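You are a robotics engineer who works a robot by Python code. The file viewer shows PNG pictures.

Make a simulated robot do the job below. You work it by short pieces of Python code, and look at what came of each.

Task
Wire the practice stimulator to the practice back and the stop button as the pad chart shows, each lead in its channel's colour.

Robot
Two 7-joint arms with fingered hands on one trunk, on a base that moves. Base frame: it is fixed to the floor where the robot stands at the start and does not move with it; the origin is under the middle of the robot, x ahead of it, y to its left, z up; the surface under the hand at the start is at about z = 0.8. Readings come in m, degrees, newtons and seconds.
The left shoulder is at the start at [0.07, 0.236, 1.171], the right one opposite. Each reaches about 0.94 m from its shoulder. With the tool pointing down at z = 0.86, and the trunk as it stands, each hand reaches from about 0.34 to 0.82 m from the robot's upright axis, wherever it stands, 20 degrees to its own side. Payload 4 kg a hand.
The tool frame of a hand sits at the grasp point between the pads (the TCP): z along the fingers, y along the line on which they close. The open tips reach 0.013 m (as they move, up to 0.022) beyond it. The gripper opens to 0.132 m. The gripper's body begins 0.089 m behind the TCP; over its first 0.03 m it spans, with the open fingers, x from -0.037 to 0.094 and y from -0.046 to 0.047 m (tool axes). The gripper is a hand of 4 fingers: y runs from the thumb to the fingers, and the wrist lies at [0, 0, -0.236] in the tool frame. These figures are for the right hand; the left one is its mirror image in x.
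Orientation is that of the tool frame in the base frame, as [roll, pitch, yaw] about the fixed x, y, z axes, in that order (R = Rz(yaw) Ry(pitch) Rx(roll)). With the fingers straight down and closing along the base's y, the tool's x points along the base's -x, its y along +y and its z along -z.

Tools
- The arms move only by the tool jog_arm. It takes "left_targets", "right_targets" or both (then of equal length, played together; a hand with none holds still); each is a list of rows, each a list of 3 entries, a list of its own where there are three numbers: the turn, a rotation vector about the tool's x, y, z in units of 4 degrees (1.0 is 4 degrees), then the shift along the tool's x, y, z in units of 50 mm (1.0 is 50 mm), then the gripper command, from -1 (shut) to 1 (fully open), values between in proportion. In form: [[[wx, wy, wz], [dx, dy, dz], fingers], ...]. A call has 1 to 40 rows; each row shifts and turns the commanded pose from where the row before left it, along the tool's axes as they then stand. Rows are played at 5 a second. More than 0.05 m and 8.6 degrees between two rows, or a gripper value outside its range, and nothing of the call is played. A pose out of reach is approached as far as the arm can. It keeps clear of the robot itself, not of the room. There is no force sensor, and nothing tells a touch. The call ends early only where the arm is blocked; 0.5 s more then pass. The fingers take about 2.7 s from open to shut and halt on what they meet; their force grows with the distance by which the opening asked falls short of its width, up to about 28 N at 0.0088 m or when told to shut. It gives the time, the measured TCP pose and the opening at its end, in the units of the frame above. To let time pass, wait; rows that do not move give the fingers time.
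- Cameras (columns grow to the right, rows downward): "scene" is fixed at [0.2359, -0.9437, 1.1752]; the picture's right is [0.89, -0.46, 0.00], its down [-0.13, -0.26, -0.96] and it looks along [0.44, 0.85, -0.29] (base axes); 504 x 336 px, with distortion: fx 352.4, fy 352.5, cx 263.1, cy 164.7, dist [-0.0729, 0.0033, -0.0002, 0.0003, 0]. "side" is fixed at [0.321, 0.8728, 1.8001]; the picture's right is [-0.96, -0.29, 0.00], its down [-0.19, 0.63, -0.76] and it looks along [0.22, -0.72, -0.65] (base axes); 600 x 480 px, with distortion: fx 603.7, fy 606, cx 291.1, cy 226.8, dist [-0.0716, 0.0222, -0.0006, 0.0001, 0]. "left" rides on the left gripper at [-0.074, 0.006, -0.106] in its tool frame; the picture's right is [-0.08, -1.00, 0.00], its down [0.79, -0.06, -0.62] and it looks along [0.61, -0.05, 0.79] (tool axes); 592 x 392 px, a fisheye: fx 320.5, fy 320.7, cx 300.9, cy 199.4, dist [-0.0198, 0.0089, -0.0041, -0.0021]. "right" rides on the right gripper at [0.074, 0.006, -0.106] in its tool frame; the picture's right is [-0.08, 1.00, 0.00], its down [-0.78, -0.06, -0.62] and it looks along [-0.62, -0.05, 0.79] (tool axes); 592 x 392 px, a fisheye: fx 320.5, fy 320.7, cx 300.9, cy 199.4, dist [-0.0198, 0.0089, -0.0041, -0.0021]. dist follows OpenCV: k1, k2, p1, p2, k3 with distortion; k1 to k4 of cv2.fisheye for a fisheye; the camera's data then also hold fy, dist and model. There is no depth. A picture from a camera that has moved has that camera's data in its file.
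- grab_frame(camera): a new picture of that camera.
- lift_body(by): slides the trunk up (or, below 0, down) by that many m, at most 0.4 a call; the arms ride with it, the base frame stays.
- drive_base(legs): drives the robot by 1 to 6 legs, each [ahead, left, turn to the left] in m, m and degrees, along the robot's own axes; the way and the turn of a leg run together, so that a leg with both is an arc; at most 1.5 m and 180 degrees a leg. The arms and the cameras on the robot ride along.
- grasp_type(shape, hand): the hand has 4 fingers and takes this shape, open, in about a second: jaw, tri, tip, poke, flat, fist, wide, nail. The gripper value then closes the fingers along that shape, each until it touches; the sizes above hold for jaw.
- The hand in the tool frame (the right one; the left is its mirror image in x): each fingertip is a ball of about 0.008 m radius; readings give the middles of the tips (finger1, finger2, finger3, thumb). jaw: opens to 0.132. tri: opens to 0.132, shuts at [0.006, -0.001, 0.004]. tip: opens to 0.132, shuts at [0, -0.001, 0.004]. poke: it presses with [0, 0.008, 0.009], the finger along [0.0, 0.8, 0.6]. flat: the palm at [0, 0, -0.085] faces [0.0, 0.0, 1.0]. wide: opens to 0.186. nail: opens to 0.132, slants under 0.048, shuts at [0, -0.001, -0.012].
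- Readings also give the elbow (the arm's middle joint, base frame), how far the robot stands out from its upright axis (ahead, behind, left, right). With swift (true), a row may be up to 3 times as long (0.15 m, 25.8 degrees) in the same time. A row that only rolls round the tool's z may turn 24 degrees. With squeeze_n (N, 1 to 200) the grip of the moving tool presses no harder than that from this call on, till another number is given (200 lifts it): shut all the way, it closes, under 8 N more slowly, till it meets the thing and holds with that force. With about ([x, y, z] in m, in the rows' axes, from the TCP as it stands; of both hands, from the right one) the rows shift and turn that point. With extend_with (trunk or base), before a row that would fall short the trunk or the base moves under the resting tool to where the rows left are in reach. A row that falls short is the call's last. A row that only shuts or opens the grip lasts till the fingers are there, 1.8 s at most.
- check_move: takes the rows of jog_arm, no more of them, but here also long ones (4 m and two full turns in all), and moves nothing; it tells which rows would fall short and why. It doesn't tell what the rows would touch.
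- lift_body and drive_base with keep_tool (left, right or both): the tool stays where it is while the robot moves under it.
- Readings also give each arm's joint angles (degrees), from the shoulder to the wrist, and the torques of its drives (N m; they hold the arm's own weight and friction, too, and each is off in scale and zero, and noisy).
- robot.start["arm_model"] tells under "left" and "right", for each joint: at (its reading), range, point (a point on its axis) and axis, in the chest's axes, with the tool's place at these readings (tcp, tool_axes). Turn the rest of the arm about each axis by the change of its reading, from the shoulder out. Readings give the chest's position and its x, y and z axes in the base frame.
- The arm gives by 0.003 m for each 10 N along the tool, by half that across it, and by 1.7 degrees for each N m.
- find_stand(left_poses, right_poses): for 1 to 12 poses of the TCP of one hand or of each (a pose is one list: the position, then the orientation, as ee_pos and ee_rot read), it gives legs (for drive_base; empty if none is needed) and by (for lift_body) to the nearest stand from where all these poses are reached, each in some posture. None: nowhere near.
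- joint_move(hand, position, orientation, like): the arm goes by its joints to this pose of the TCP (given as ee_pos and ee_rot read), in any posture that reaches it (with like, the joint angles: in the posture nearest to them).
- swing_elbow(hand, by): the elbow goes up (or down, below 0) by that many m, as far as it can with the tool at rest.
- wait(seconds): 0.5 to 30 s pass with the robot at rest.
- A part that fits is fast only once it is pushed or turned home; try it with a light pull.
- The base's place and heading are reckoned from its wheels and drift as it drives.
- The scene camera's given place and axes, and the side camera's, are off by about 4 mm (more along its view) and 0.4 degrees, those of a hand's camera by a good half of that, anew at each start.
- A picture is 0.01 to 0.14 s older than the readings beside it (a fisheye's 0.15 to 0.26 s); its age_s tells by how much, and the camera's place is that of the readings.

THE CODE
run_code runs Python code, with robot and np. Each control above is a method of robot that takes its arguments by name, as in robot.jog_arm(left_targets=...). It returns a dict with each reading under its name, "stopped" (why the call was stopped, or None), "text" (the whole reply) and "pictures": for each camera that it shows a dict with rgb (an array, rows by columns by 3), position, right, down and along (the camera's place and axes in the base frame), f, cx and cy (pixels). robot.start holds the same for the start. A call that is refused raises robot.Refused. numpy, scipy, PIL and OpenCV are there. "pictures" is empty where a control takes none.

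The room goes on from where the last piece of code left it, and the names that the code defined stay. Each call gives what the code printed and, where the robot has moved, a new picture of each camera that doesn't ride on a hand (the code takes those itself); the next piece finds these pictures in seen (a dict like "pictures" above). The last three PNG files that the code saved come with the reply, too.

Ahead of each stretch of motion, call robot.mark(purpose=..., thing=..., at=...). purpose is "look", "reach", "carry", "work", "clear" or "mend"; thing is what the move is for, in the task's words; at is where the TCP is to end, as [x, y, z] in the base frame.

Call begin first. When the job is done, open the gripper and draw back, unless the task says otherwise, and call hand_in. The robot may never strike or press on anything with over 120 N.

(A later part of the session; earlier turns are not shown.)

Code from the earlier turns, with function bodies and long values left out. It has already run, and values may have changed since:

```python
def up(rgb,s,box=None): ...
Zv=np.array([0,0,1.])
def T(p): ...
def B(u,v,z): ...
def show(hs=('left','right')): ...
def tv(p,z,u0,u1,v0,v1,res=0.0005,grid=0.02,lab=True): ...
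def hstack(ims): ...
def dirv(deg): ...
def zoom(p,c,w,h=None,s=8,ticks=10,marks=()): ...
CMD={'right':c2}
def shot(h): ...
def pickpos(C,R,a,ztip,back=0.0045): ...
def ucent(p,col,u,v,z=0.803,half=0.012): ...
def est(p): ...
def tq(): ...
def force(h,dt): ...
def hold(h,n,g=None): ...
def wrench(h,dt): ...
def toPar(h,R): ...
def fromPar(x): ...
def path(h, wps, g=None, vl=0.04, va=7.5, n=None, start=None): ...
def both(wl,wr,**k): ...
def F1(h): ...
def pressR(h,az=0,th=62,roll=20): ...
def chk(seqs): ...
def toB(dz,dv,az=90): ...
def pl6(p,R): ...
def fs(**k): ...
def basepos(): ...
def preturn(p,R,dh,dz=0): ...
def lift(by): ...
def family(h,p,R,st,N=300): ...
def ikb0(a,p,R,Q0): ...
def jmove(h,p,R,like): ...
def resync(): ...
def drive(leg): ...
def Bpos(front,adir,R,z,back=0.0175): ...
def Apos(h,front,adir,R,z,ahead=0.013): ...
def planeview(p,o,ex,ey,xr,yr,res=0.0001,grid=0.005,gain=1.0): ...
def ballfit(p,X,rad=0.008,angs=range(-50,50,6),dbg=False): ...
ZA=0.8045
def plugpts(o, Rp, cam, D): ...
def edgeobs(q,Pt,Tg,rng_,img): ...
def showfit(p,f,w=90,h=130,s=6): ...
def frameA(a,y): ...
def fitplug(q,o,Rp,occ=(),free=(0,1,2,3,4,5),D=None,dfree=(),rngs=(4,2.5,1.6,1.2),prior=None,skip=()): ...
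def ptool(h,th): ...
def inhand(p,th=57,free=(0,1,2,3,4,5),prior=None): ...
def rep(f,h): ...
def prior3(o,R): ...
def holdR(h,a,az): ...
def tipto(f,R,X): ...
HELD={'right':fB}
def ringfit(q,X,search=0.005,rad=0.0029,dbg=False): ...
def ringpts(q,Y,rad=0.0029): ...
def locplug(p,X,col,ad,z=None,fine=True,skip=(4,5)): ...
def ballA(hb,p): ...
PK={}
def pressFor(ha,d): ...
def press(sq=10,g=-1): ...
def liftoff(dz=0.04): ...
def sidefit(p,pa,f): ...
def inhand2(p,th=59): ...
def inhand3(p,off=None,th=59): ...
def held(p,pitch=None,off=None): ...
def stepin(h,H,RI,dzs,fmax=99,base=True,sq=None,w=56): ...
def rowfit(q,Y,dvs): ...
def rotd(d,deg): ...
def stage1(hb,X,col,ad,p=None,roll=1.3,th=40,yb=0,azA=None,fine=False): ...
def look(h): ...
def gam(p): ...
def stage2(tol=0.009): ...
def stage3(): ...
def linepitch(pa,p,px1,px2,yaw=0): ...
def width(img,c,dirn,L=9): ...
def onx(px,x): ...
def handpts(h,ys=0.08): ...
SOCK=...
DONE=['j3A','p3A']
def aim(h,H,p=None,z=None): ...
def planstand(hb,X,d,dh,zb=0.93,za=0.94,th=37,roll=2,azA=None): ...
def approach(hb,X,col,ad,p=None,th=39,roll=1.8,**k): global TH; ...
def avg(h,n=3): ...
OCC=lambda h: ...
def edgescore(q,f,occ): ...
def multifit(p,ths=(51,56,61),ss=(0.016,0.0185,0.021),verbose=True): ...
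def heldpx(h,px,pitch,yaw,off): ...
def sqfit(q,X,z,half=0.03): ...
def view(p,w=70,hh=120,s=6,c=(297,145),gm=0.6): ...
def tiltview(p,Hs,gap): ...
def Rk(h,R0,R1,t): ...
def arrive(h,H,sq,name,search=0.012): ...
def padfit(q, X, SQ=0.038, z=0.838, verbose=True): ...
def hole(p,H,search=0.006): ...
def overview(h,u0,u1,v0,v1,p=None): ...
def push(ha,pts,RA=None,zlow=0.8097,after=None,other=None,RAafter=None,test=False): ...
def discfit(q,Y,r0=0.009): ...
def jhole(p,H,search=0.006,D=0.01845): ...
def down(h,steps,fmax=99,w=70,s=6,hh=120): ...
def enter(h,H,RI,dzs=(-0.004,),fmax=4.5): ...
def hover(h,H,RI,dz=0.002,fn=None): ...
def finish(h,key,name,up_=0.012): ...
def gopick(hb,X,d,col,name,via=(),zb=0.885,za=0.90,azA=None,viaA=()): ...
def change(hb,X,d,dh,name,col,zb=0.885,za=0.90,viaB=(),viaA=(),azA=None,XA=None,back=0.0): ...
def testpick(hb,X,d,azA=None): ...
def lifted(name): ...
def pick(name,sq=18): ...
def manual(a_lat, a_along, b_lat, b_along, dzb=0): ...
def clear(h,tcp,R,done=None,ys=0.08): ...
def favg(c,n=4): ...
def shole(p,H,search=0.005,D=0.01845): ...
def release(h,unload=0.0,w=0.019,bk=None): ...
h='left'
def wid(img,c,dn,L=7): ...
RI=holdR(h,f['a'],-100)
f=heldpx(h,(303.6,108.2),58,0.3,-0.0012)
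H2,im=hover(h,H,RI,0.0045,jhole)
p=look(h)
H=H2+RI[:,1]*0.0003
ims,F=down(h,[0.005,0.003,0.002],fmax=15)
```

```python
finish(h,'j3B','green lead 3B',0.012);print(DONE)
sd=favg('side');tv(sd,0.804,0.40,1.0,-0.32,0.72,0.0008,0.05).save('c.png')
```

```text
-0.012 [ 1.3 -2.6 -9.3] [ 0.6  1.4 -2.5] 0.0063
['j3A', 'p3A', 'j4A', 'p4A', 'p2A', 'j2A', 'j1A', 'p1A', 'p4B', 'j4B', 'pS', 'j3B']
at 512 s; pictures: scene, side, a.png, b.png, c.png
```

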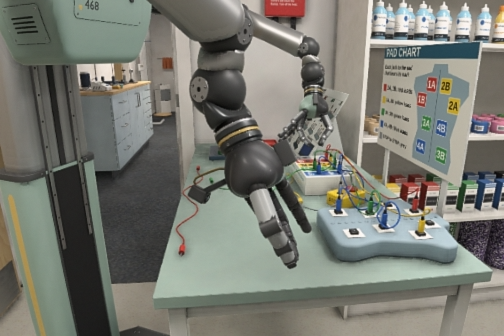

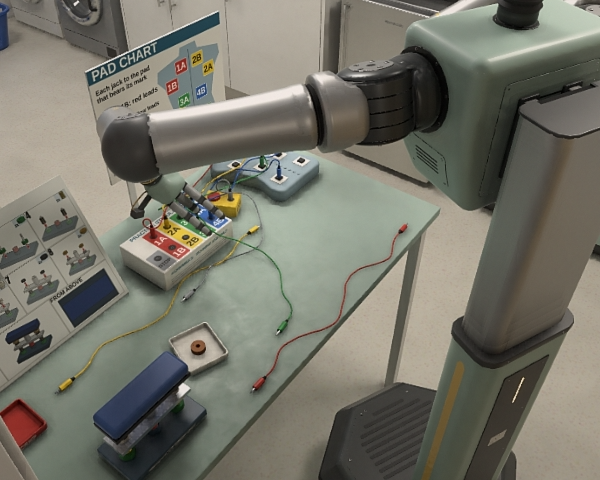

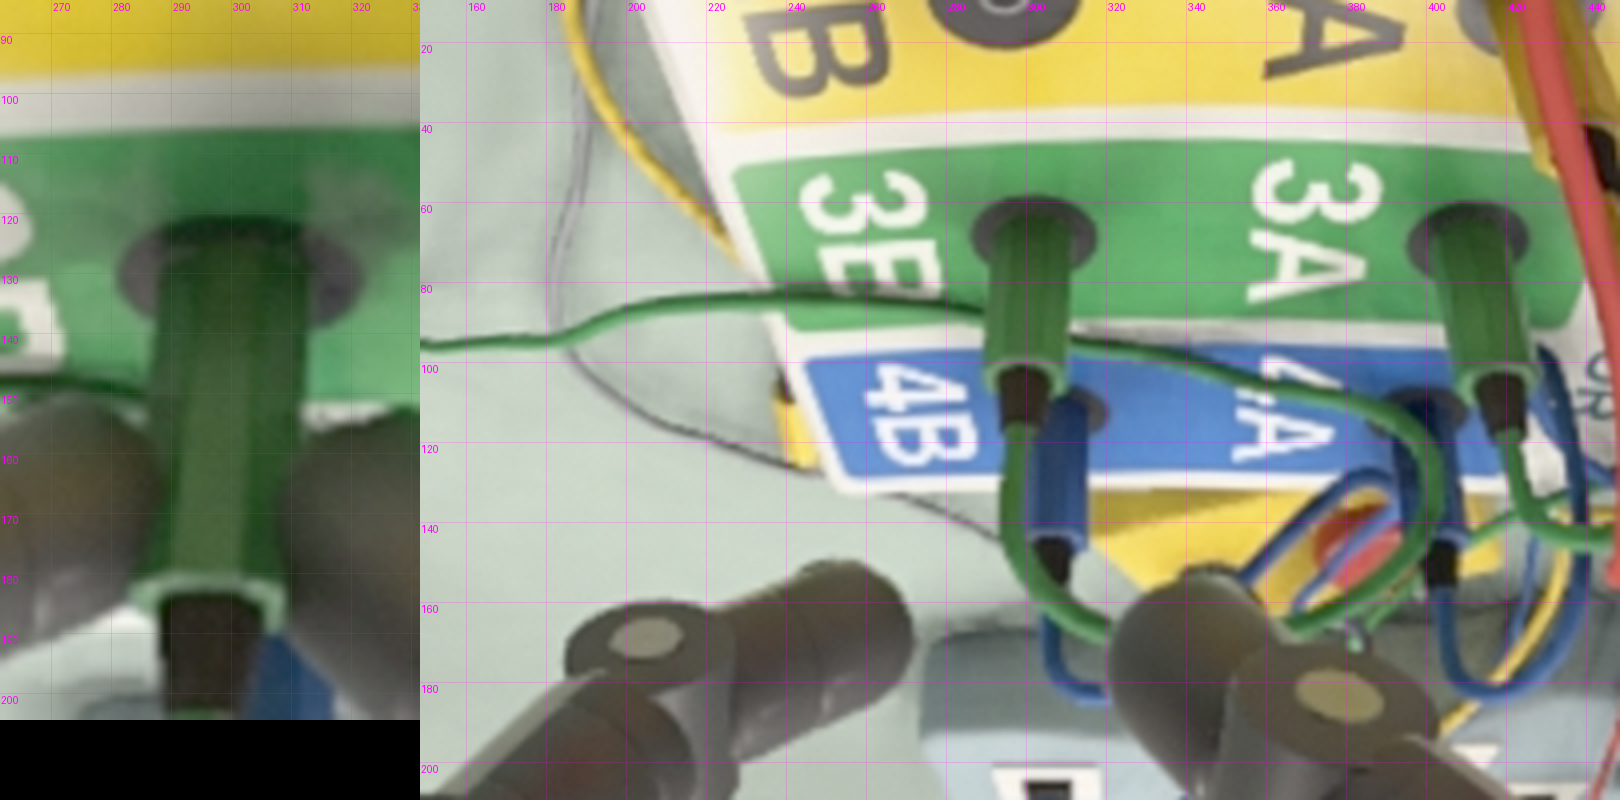

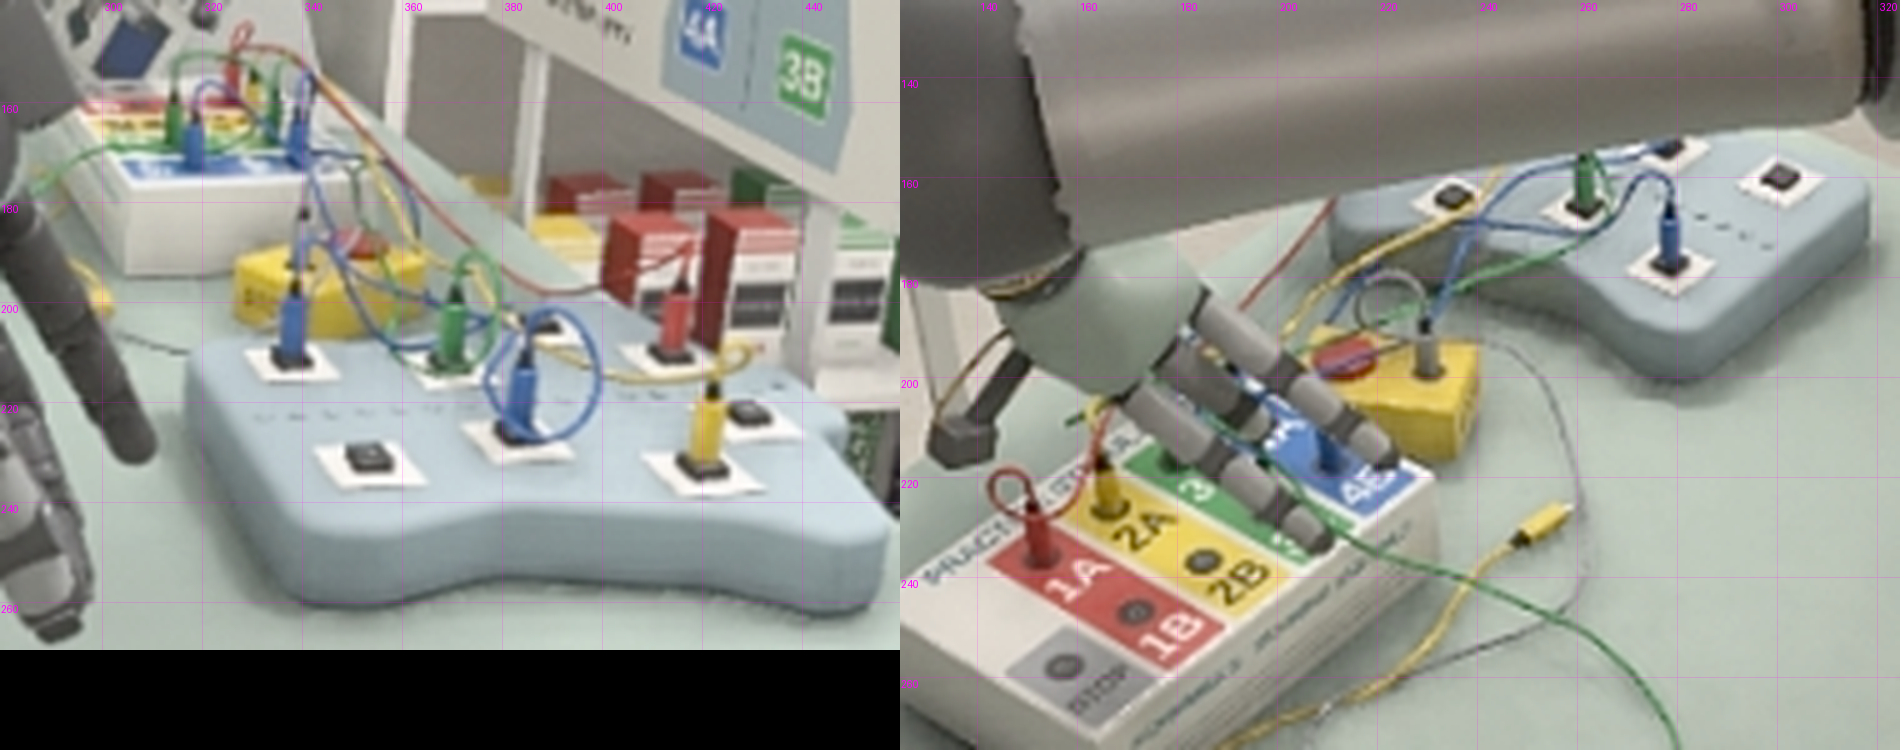

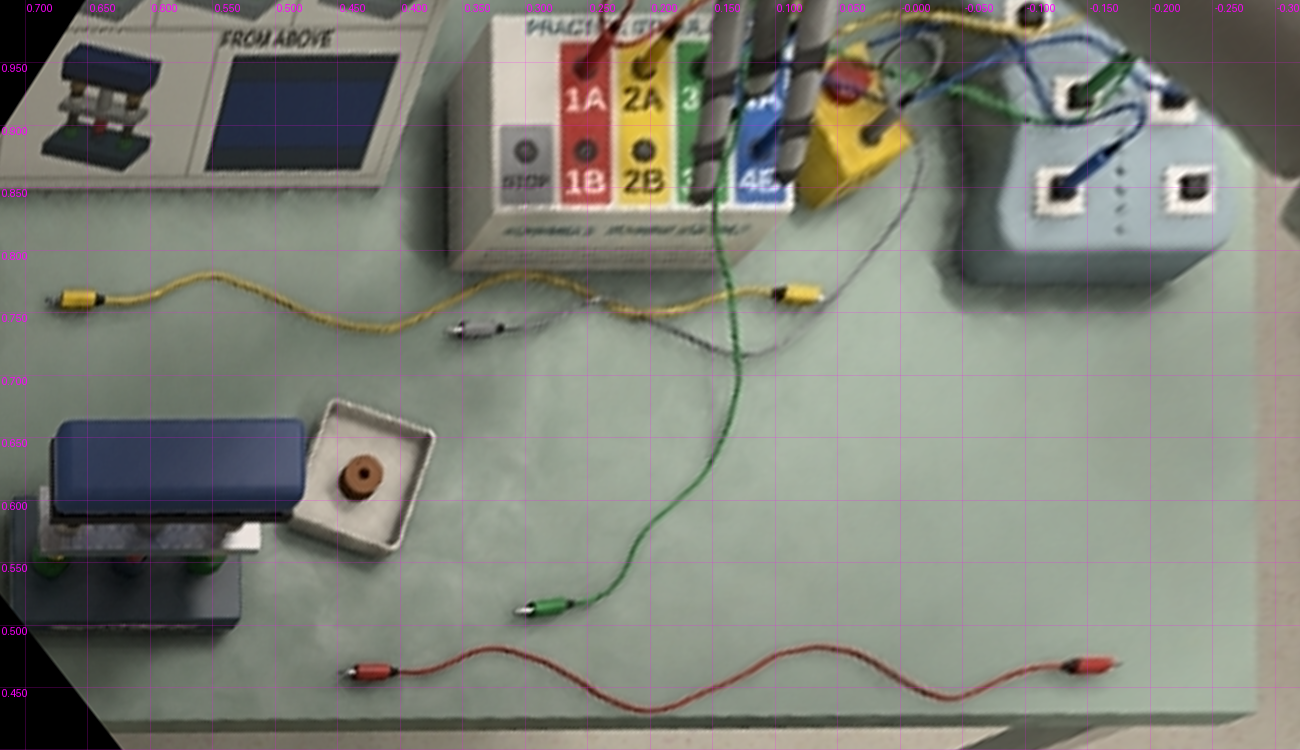

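```python
X=B(0.504,0.281,ZA);d=dirv(99)
res=change('right',X,d,47,'green lead 3B','g',viaB=[(B(0.61,-0.22,0.93),0.5)],viaA=[(B(0.78,0.2,0.975),0.2)]);show()
```

```text
pre B [ 0.5777 -0.0204  0.8885] A [0.6904 0.0816 0.9351]
20 every row is in reach
left err mm [ 0.5  2.8 -0.1] deg [ 0.1   0.3  -0.13] w 0.0182 q [  89.   33. -129.  133.  -83.  -56.   93.]
right err mm [1.  1.1 0.1] deg [ 0.14 -0.18 -0.04] w 0.0182 q [ 55.  29. -98. 114. -31. -33. 156.]
resync [ 2.9 -0.1 -0.3] [ 0.02 -0.15]
base [0.2025 0.0466 0.    ] 22.8
None
 plug [0.5008 0.2869 0.8045] dir 99.7 size [11.2 26.8] rms None
left uvz [0.4979 0.4377 0.9338] rot [-157.5, -26.5, -20.4] w 0.0182 q [89.2, 33.0, -129.1, 133.2, -83.1, -56.3, 92.0]
right uvz [0.5014 0.2851 0.8893] rot [177.8, -38.8, 81.5] w 0.0182 q [55.2, 29.1, -97.8, 114.3, -31.1, -33.4, 156.2]
t 519.4 base [0.206, -0.0273, 2.3] chest [0.2055 0.0494 1.3617]
at 519 s; pictures: scene, side, a.png
```

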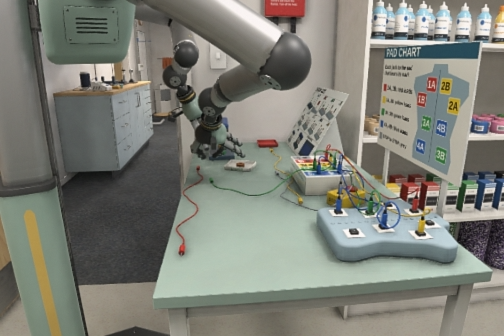

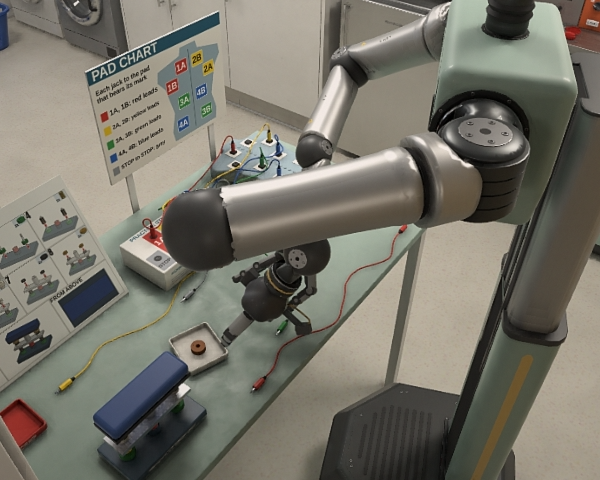

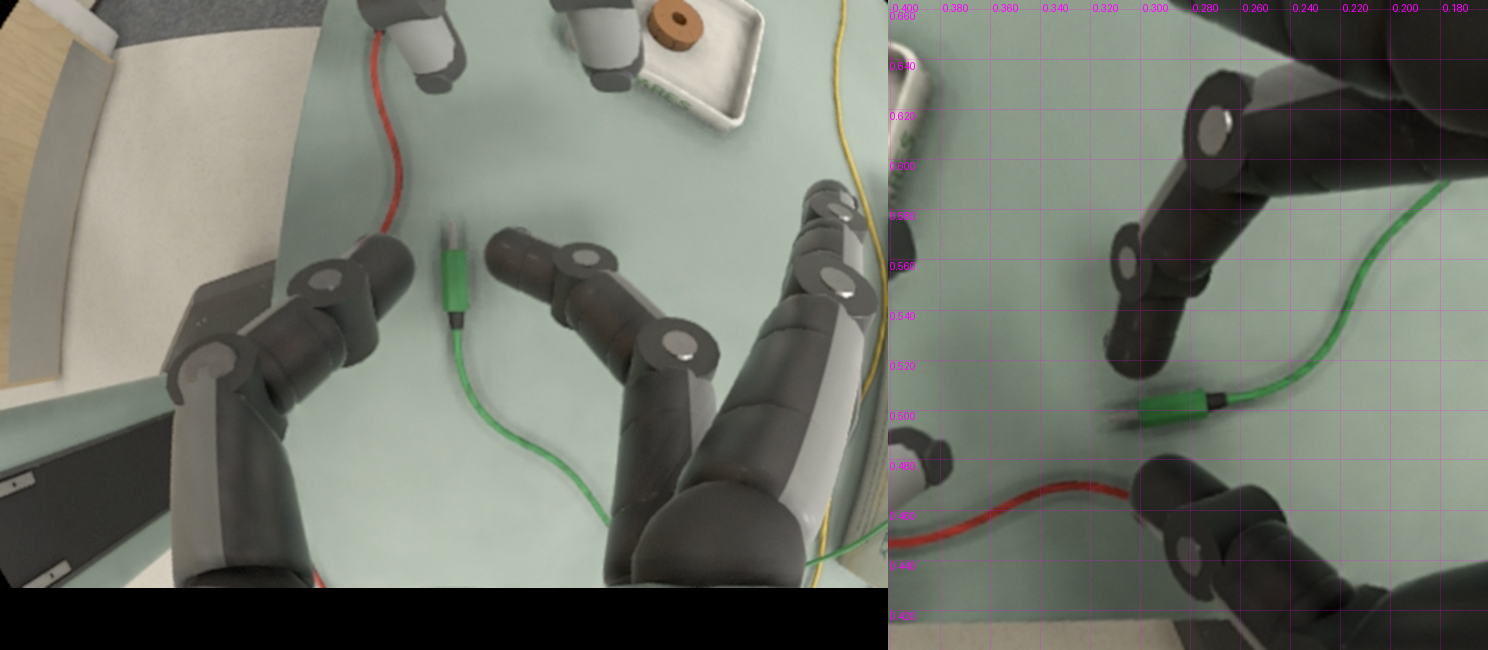

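```python
show();p,C,d2=res;print(T(C),DONE)
t=testpick('right',C,d2);print(t)
if t.startswith('every'):
    robot.mark(purpose='reach',thing='green lead 3B',at=(C+[0,0,0.01]).round(3).tolist())
    ok=approach('right',C,'g',d2,p);print(ok);show()
```

```text
left uvz [0.4979 0.4377 0.9338] rot [-157.5, -26.5, -20.4] w 0.0182 q [89.2, 33.0, -129.1, 133.2, -83.1, -56.3, 92.0]
right uvz [0.5014 0.2851 0.8893] rot [177.8, -38.8, 81.5] w 0.0182 q [55.2, 29.1, -97.8, 114.3, -31.1, -33.4, 156.2]
t 519.4 base [0.206, -0.0273, 2.3] chest [0.2055 0.0494 1.3617]
[0.5008 0.2869 0.8045] ['j3A', 'p3A', 'j4A', 'p4A', 'p2A', 'j2A', 'j1A', 'p1A', 'p4B', 'j4B', 'pS', 'j3B']
every row is in reach
 plug [0.5008 0.287  0.8045] dir 99.3 size [11.2 27. ] rms None
 plug [0.5028 0.2847 0.8045] dir 99.5 size [11.3 27.6] rms 0.36
 ball off mm [-0.   3.1]
 F [-0.1  0.6 -0.4] dz [np.float64(0.3), np.float64(-0.7)]
 plug [0.5041 0.2844 0.8045] dir 99.8 size [11.2 27.9] rms 0.72
 ball off mm [0.7 3.4]
 corr B [ 1.4 -0.2 -1. ] A [ 0.8 -2.4  0. ]
True
left uvz [0.5076 0.4081 0.8529] rot [-157.4, -26.4, -21.8] w 0.0182 q [79.4, 26.2, -132.7, 120.0, -69.7, -62.6, 82.2]
right uvz [0.5034 0.2754 0.815 ] rot [177.9, -38.7, 80.1] w 0.0182 q [48.4, 28.6, -101.5, 104.7, -19.7, -30.1, 144.8]
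t 522.8 base [0.206, -0.0273, 2.3] chest [0.2057 0.0482 1.3632]
at 523 s; pictures: scene, side, a.png
```

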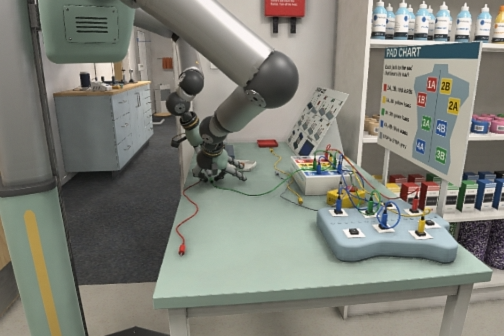

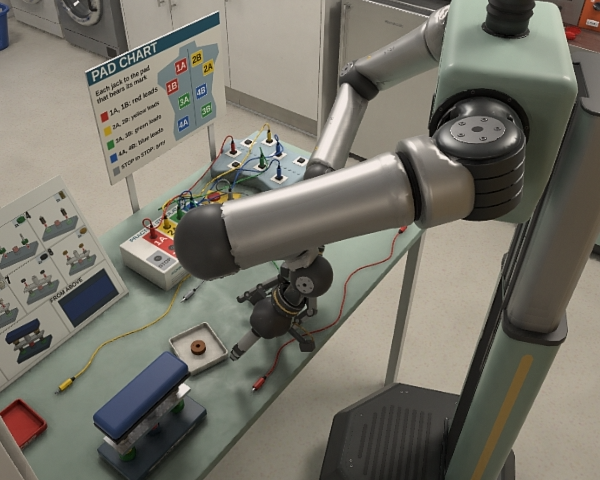

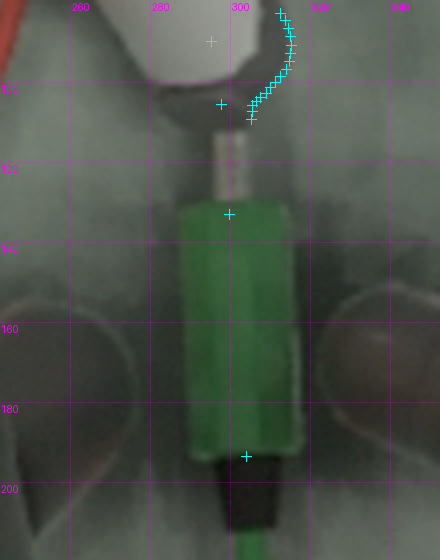

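```python
rt_=np.cross(PK['d'],Zv);PK['a']=PK['a']+rt_*0.0009;PK['b']=PK['b']+rt_*0.0002
pick('green lead 3B')
```

```text
left err mm [-1.4 -0.8  1.1] deg [-0.33  0.21  0.19] w 0.0182 q [  78.   27. -132.  119.  -68.  -63.   79.]
right err mm [ 0.5 -0.8  2.2] deg [-0.29 -0.37 -0.14] w 0.0071 q [  49.   29. -101.  105.  -20.  -30.  145.]
[[0.0229, 0.08, 0.0026], [0.0003, 0.0109, 0.0052], [-0.0233, 0.0891, -0.0033], [0.0006, -0.0128, 0.0039]]
 s 20.2 off -0.7
pitch 61.4 yaw -1.6 pinch in plug frame mm [-18.9   0.1   0.7] tip [16.3 -1.  33. ] rms 0.33 sd [0.9 0.2 1.  1.  1.4 0.2]
left err mm [-1.4 -0.7 -0.4] deg [-0.07  0.24  0.27] w 0.0182 q [  91.   20. -135.  131.  -80.  -54.  100.]
right err mm [ 0.4 -0.8  0.5] deg [ 0.02 -0.38  0.1 ] w 0.0074 q [  52.   30. -100.  111.  -25.  -32.  151.]
[[0.023, 0.0772, 0.0041], [0.0003, 0.0109, 0.0052], [-0.0226, 0.0767, 0.005], [0.0005, -0.0136, 0.0025]]
pitch 57.4 yaw -2.0 pinch in plug frame mm [-18.7   0.4   1.1] tip [18.5 -1.6 31.4] rms 0.33 sd [0.4 0.1 0.6 1.1 0.8 0.2]
pitch 60.1 yaw -2.1 pinch in plug frame mm [-17.7   0.6   3.1] tip [18.4 -1.7 30.4] rms 0.6 sd [0.1 0.2 1.2 0.9]
tipc [ 0.0166 -0.0017  0.0317]
0.778 pitch 57.1 yaw -1.9 pinch in plug frame mm [-17.4   0.3   2.9] tip [19.5 -1.5 29.3] rms 0.36 sd [0.5 0.1 0.8 1.  0.7 0.2]
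0.775 pitch 57.4 yaw -1.8 pinch in plug frame mm [-16.9   0.3   3.7] tip [19.7 -1.4 28.6] rms 0.35 sd [0.5 0.1 0.8 0.9 0.7 0.2]
0.774 pitch 57.5 yaw -2.0 pinch in plug frame mm [-18.6   0.4   1.2] tip [18.5 -1.6 31.3] rms 0.31 sd [0.4 0.1 0.6 1.  0.8 0.2]
0.772 pitch 57.9 yaw -2.0 pinch in plug frame mm [-18.5   0.4   1.5] tip [18.5 -1.6 31.2] rms 0.3 sd [0.4 0.1 0.6 1.  0.9 0.2]
at 528 s; pictures: scene, side, a.png, b.png
```

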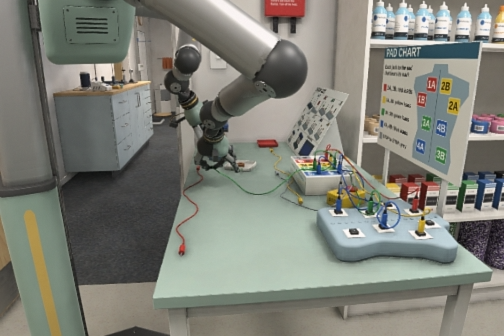

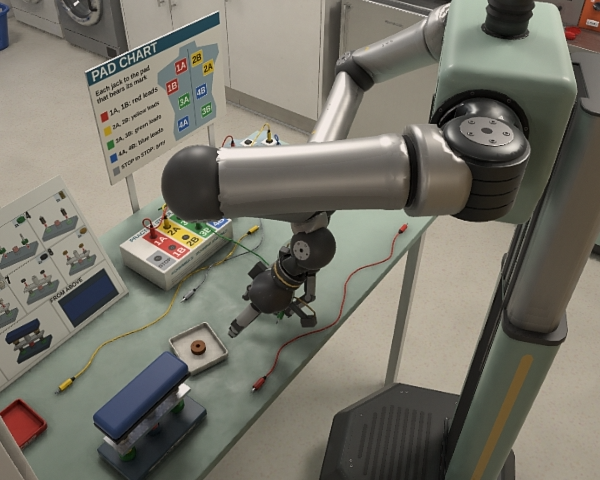

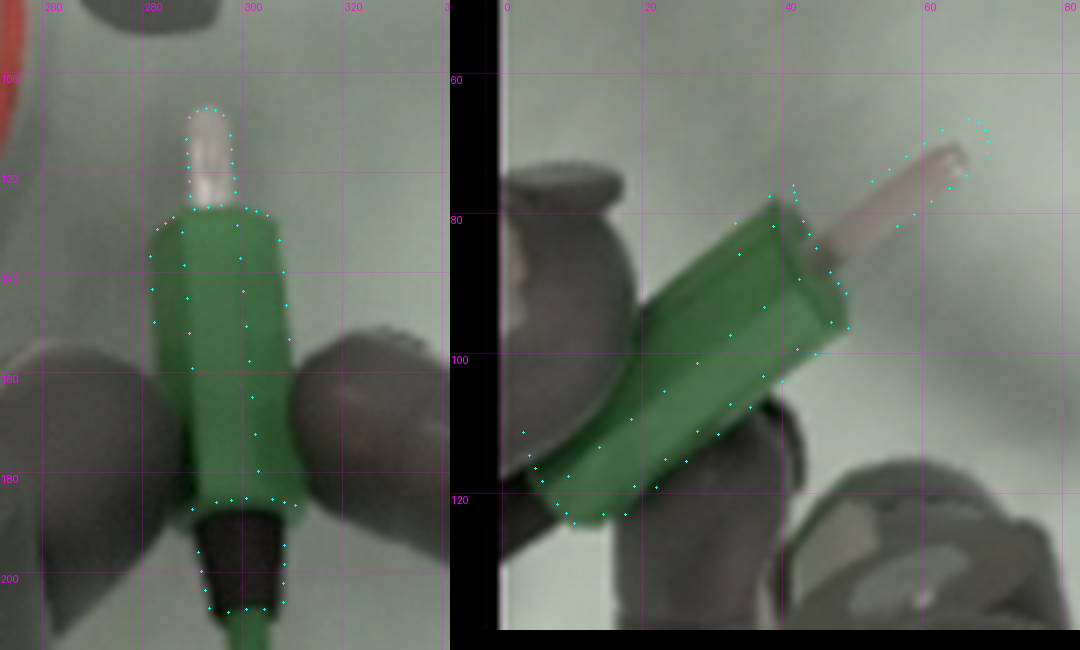

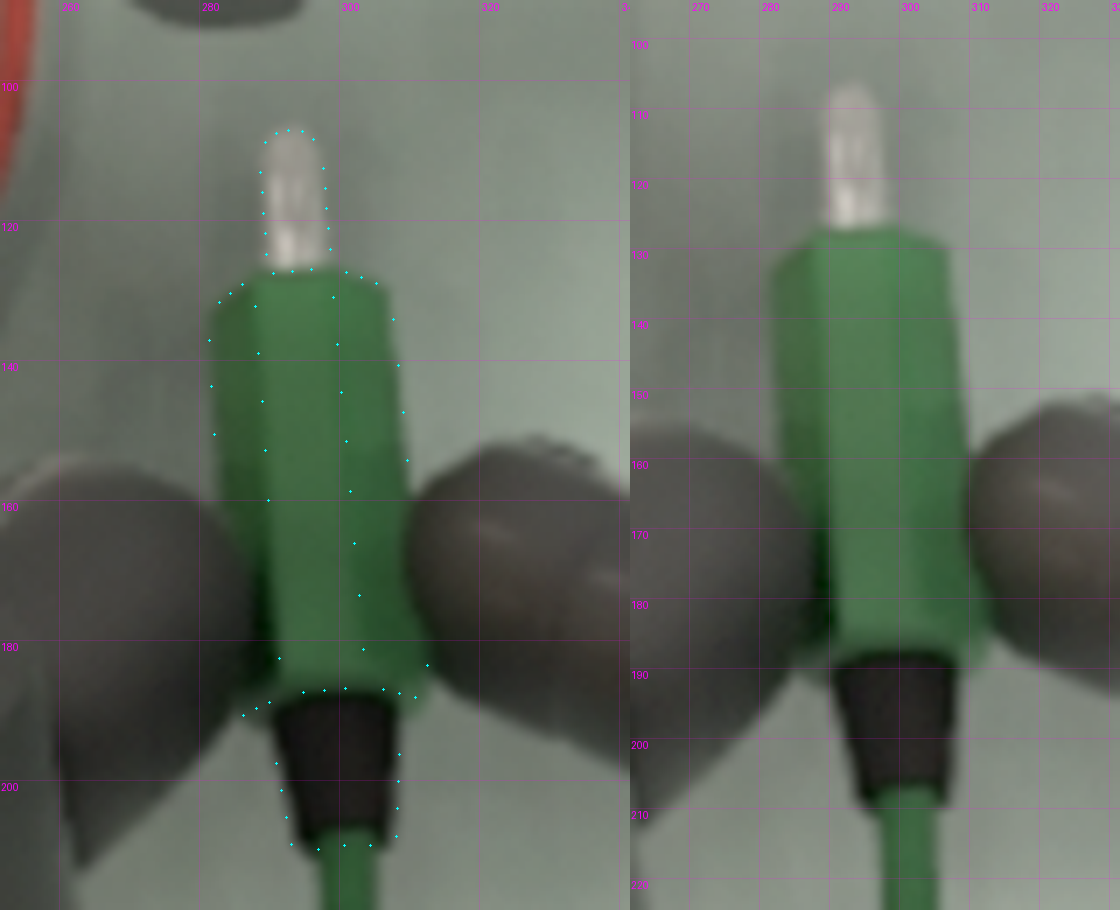

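```python
h='right';f=heldpx(h,(293.1,110.4),57.5,-2.0,-0.0022);HELD[h]=f
H=B(*SOCK['p3B'])
for az in(0,10,20,30,40,50):
    RI=holdR(h,f['a'],az);print(az,clear(h,tipto(f,RI,H-[0,0,0.014]),RI))
RI=holdR(h,f['a'],32);R0=CMD[h][1];end=tipto(f,RI,H+[0,0,0.032])
wps=[(B(0.57,0.19,0.95),Rk(h,R0,RI,0.2)),(B(0.70,0.05,1.13),Rk(h,R0,RI,0.6)),(B(0.85,-0.07,1.23),Rk(h,R0,RI,0.9)),(B(0.875,-0.16,1.10),RI),(end+B(0.012,0,0.045),RI),(end,RI)]
sq={h:path(h,wps,vl=0.045)}
J=B(0.823,0.19,0.893);print(max(np.linalg.norm(s[0]-J) for s in sq[h]))
for s in sq[h][-4:]: print(T(s[0]).round(3),clear(h,s[0],s[1]))
print(len(sq[h]),chk(sq))
```

```text
tipc [16.2 -1.7 34.1]
0 thumb 18(back) | f2 19(back) | spare_lo 11(back) | spare_hi 14(p4A) | cam 93(back)
10 thumb 18(back) | f2 19(back) | spare_lo 11(back) | spare_hi 8(p4A) | cam 92(back)
20 thumb 18(back) | f2 19(back) | spare_lo 12(back) | spare_hi 14(p4A) | cam 89(back)
30 thumb 18(back) | f2 19(back) | spare_lo 18(back) | spare_hi 25(p4A) | cam 84(back)
40 thumb 18(back) | f2 19(back) | spare_lo 25(back) | spare_hi 36(back) | cam 80(back)
50 thumb 18(back) | f2 19(back) | spare_lo 31(back) | spare_hi 36(back) | cam 78(back)
0.43359687506707273
[ 0.835 -0.179  1.015] thumb 122(p4B) | f2 126(p4B) | spare_lo 118(p4A) | spare_hi 136(p4A) | cam 204(back)
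[ 0.815 -0.187  0.977] thumb 95(p4B) | f2 100(p4B) | spare_lo 93(p4A) | spare_hi 100(p4A) | cam 170(back)
[ 0.802 -0.19   0.935] thumb 72(p4B) | f2 79(p4B) | spare_lo 74(p4A) | spare_hi 64(p4A) | cam 135(back)
[ 0.798 -0.189  0.918] thumb 64(back) | f2 65(back) | spare_lo 60(back) | spare_hi 51(p4A) | cam 121(back)
25 every row is in reach
at 528 s; pictures: scene, side
```

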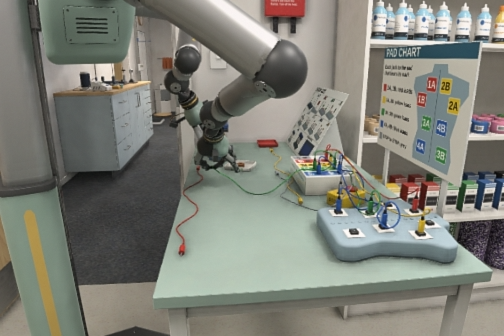

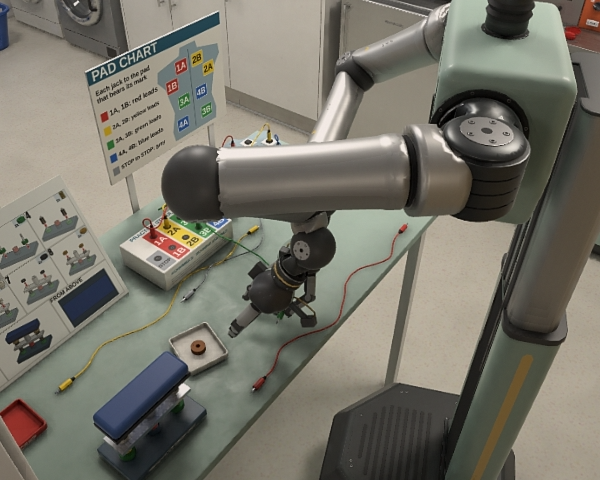

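```python
p,Y=arrive(h,H,sq,'green lead 3B',search=0.012)
sd=favg('side');sc=favg('scene');hstack([zoom(gam(sc),(370,195),180,130,4,20),zoom(gam(sd),(235,200),200,150,4,20)]).save('c.png')
```

```text
right err mm [ 0.6 -2.3  0.7] deg [ 0.04 -0.13  0.1 ] w 0.0075 q [  74.   93. -111.  116.  -21.  -15.    0.]
ring [ 0.8056 -0.1832  0.846 ] 0.87
at 534 s; pictures: scene, side, a.png, b.png, c.png
```

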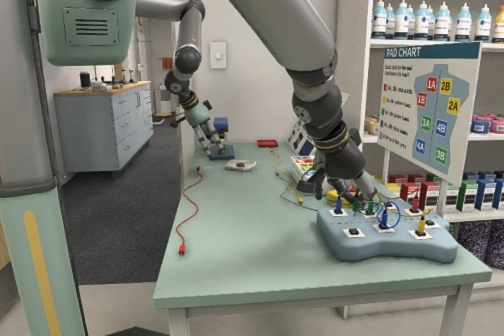

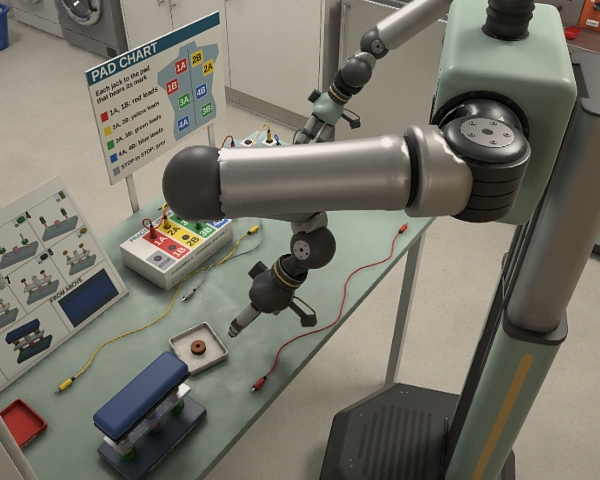

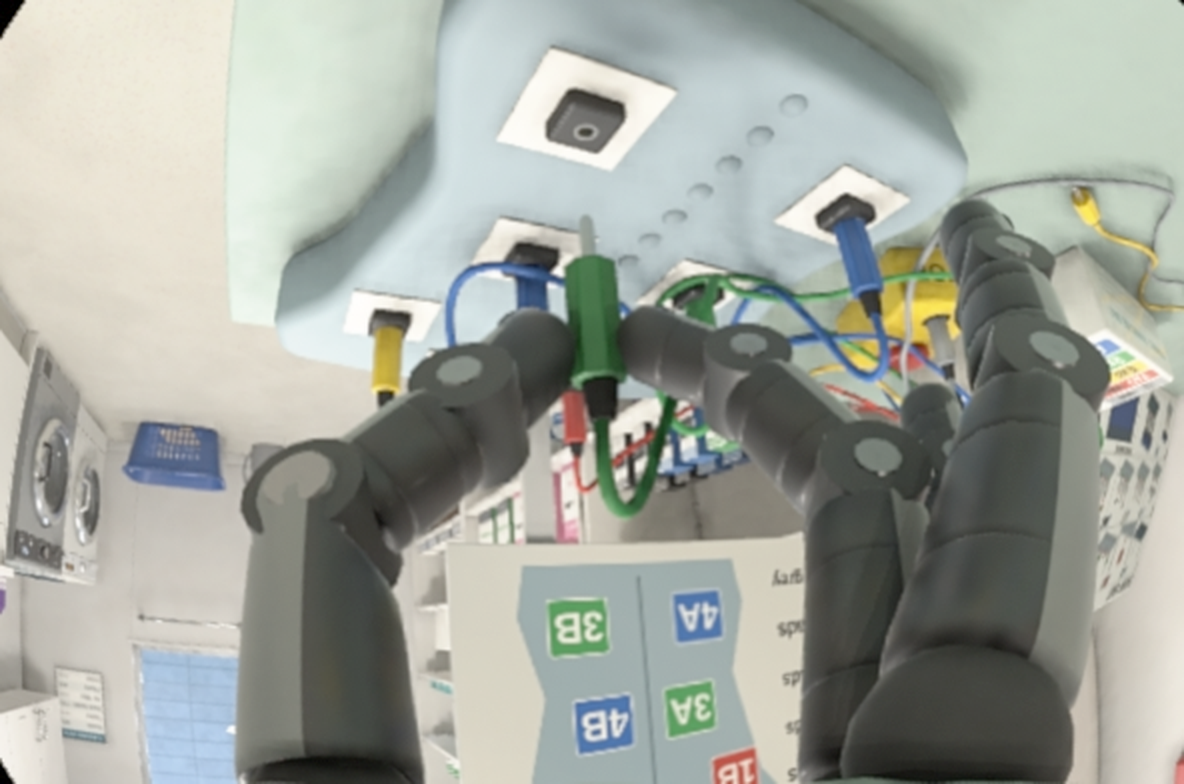

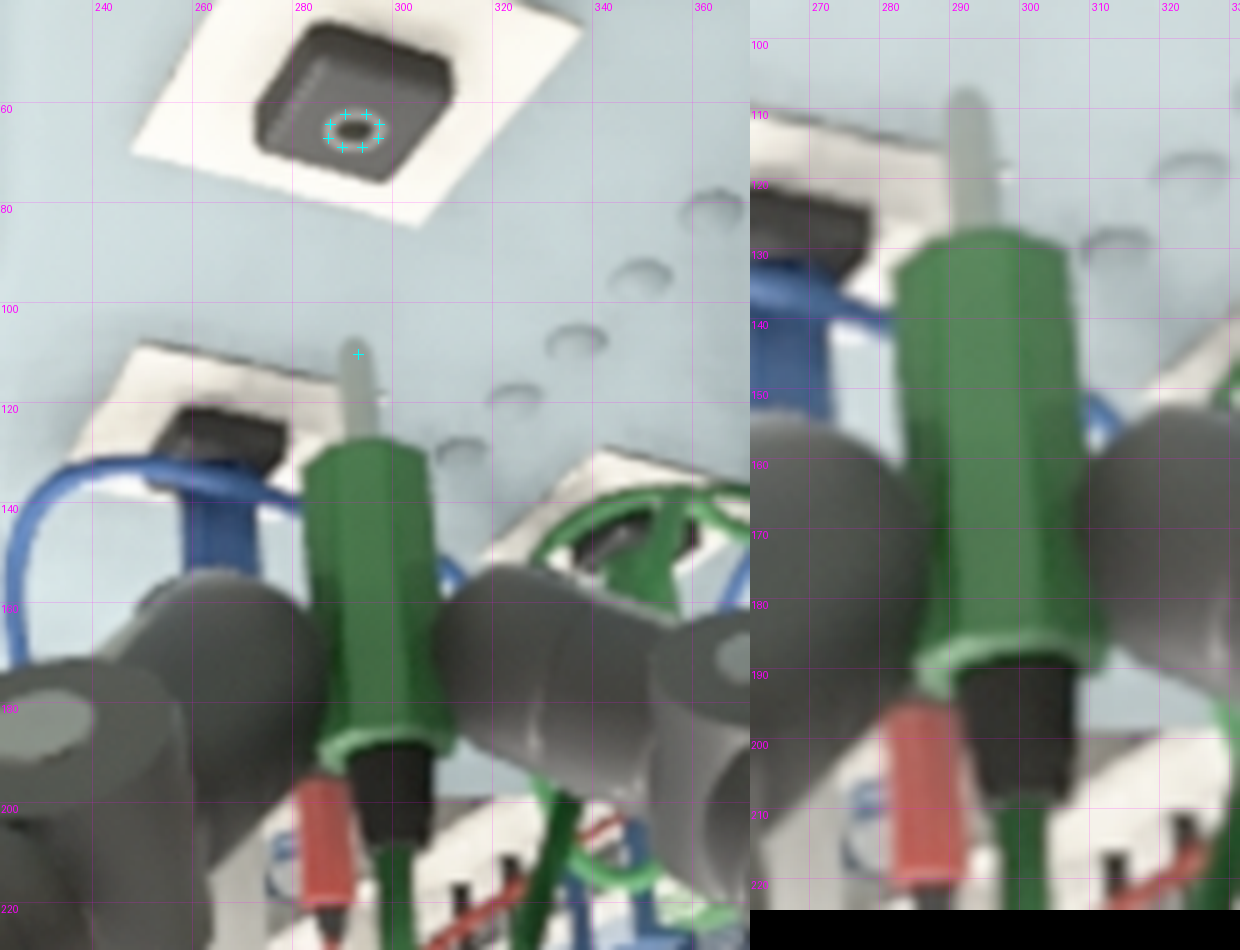

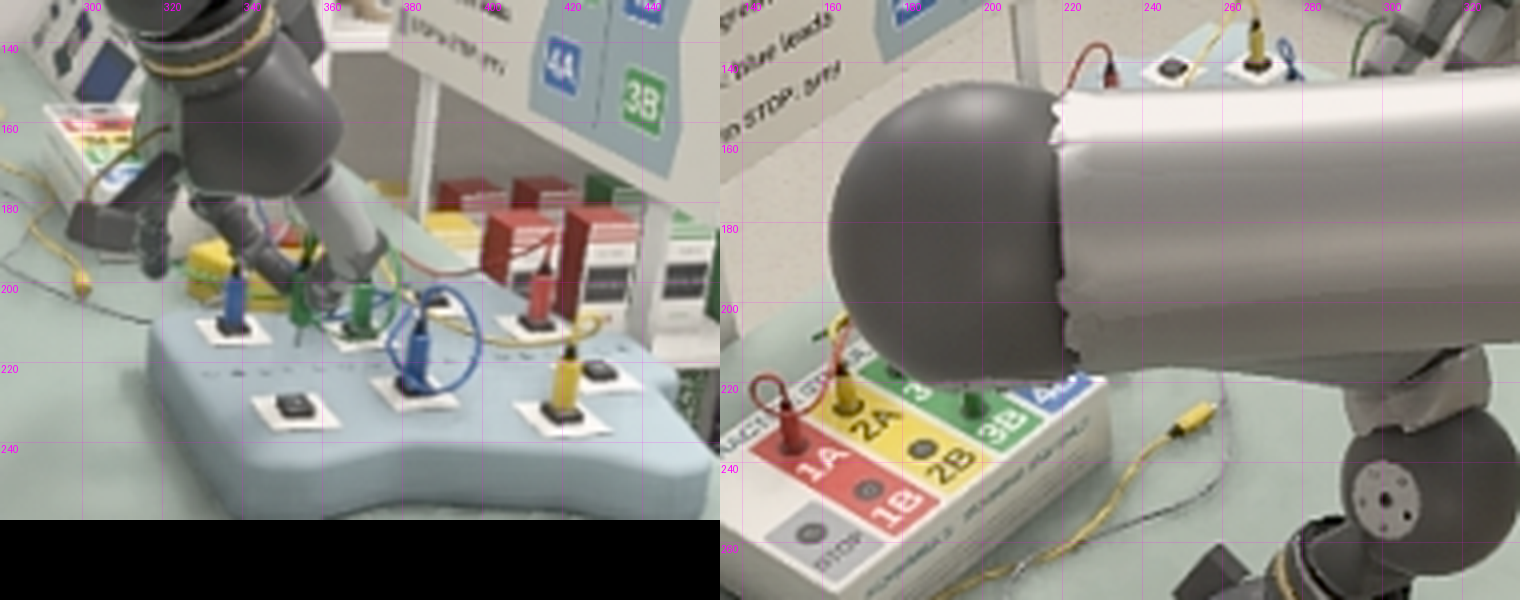

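```python
f=heldpx(h,(292.6,110.7),57.5,-2.2,-0.0022);HELD[h]=f;RI=holdR(h,f['a'],32)
H=hole(p,Y)
robot.mark(purpose='work',thing='green lead into pad 3B',at=tipto(f,RI,H-[0,0,0.014]).round(3).tolist())
H2,im=hover(h,H,RI,0.003);im.save('a.png')
```

```text
tipc [16.2 -2.  34. ]
 pad size 38.0 38.2 centre [ 0.8065 -0.1827  0.838 ] scaled [ 0.8059 -0.183   0.8387] ring [ 0.8056 -0.1832  0.846 ] 0.87 -> [ 0.8054 -0.1833  0.8462]
 pad size 38.6 38.6 centre [ 0.8077 -0.1812  0.838 ] scaled [ 0.806  -0.1822  0.8396] ring [ 0.8067 -0.1818  0.8462] 0.66 -> [ 0.8057 -0.1824  0.8471]
 tip [ 0.8054 -0.1833  0.8492] hole-tip mm [ 0.3  0.9 -2.1] err [ 0.4 -4.3  1.5]
at 535 s; pictures: scene, side, a.png
```

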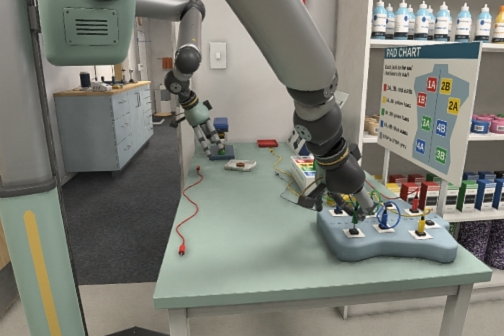

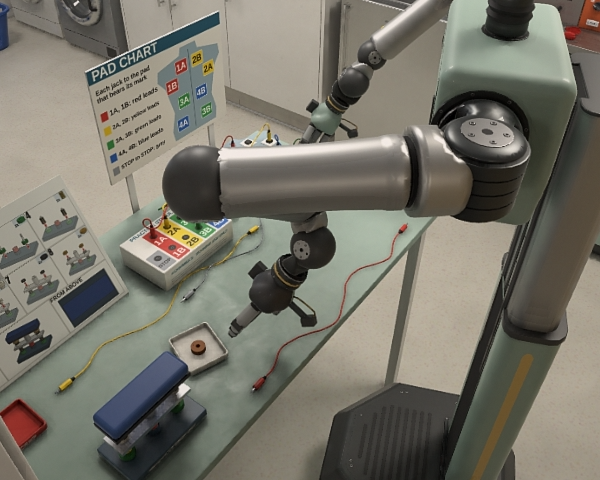

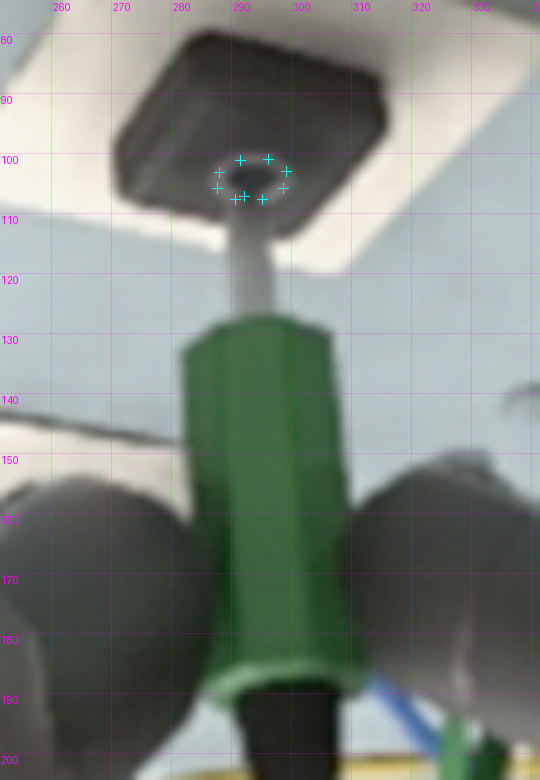

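```python
H=H2
ims,F=enter(h,H,RI,(-0.005,))
if F[2]<5:
    i2,F=down(h,[-dirv(32)*0.0013-Zv*0.012],fmax=14);ims+=i2
hstack(ims).save('a.png')
```

```text
-0.005 [-2.2 -0.7  5.7] [ 0.2 -3.5  1.5] 0.007
at 537 s; pictures: scene, side, a.png
```

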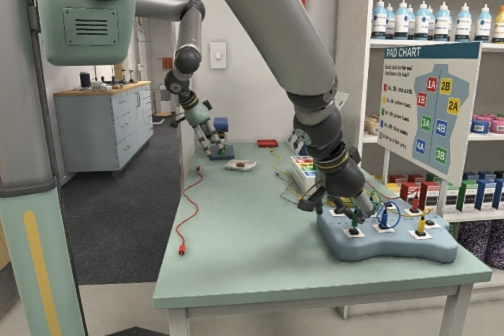

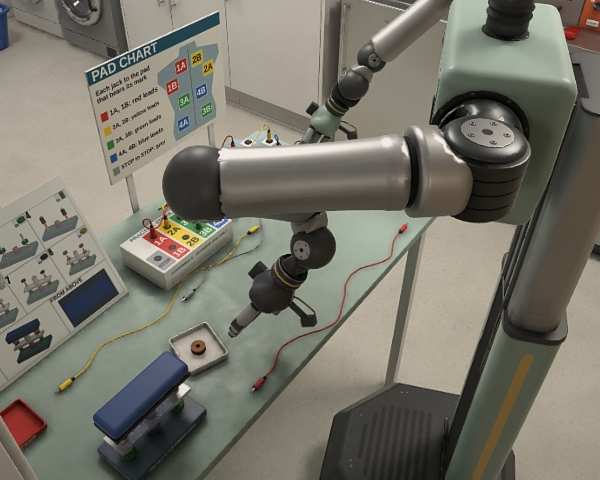

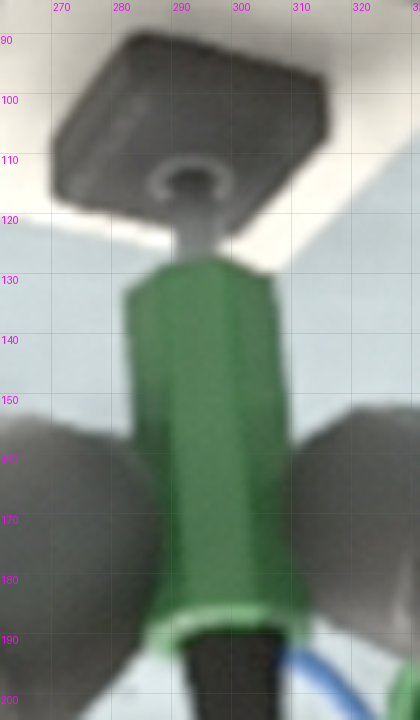

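```python
ims,F=down(h,[-dirv(32)*0.0013-Zv*0.012,0.004,0.003],fmax=15);hstack(ims).save('a.png')
```

```text
[-0.0013 -0.0003 -0.012 ] [-1.4 -0.8 13. ] [ 2.2 -2.6  6. ] 0.008
0.004 [-2.1 -1.1 14.8] [ 1.5 -2.8  6.8] 0.008
0.003 [-2.5 -1.6 21.1] [ 0.2 -2.5  8.3] 0.0082
at 539 s; pictures: scene, side, a.png
```

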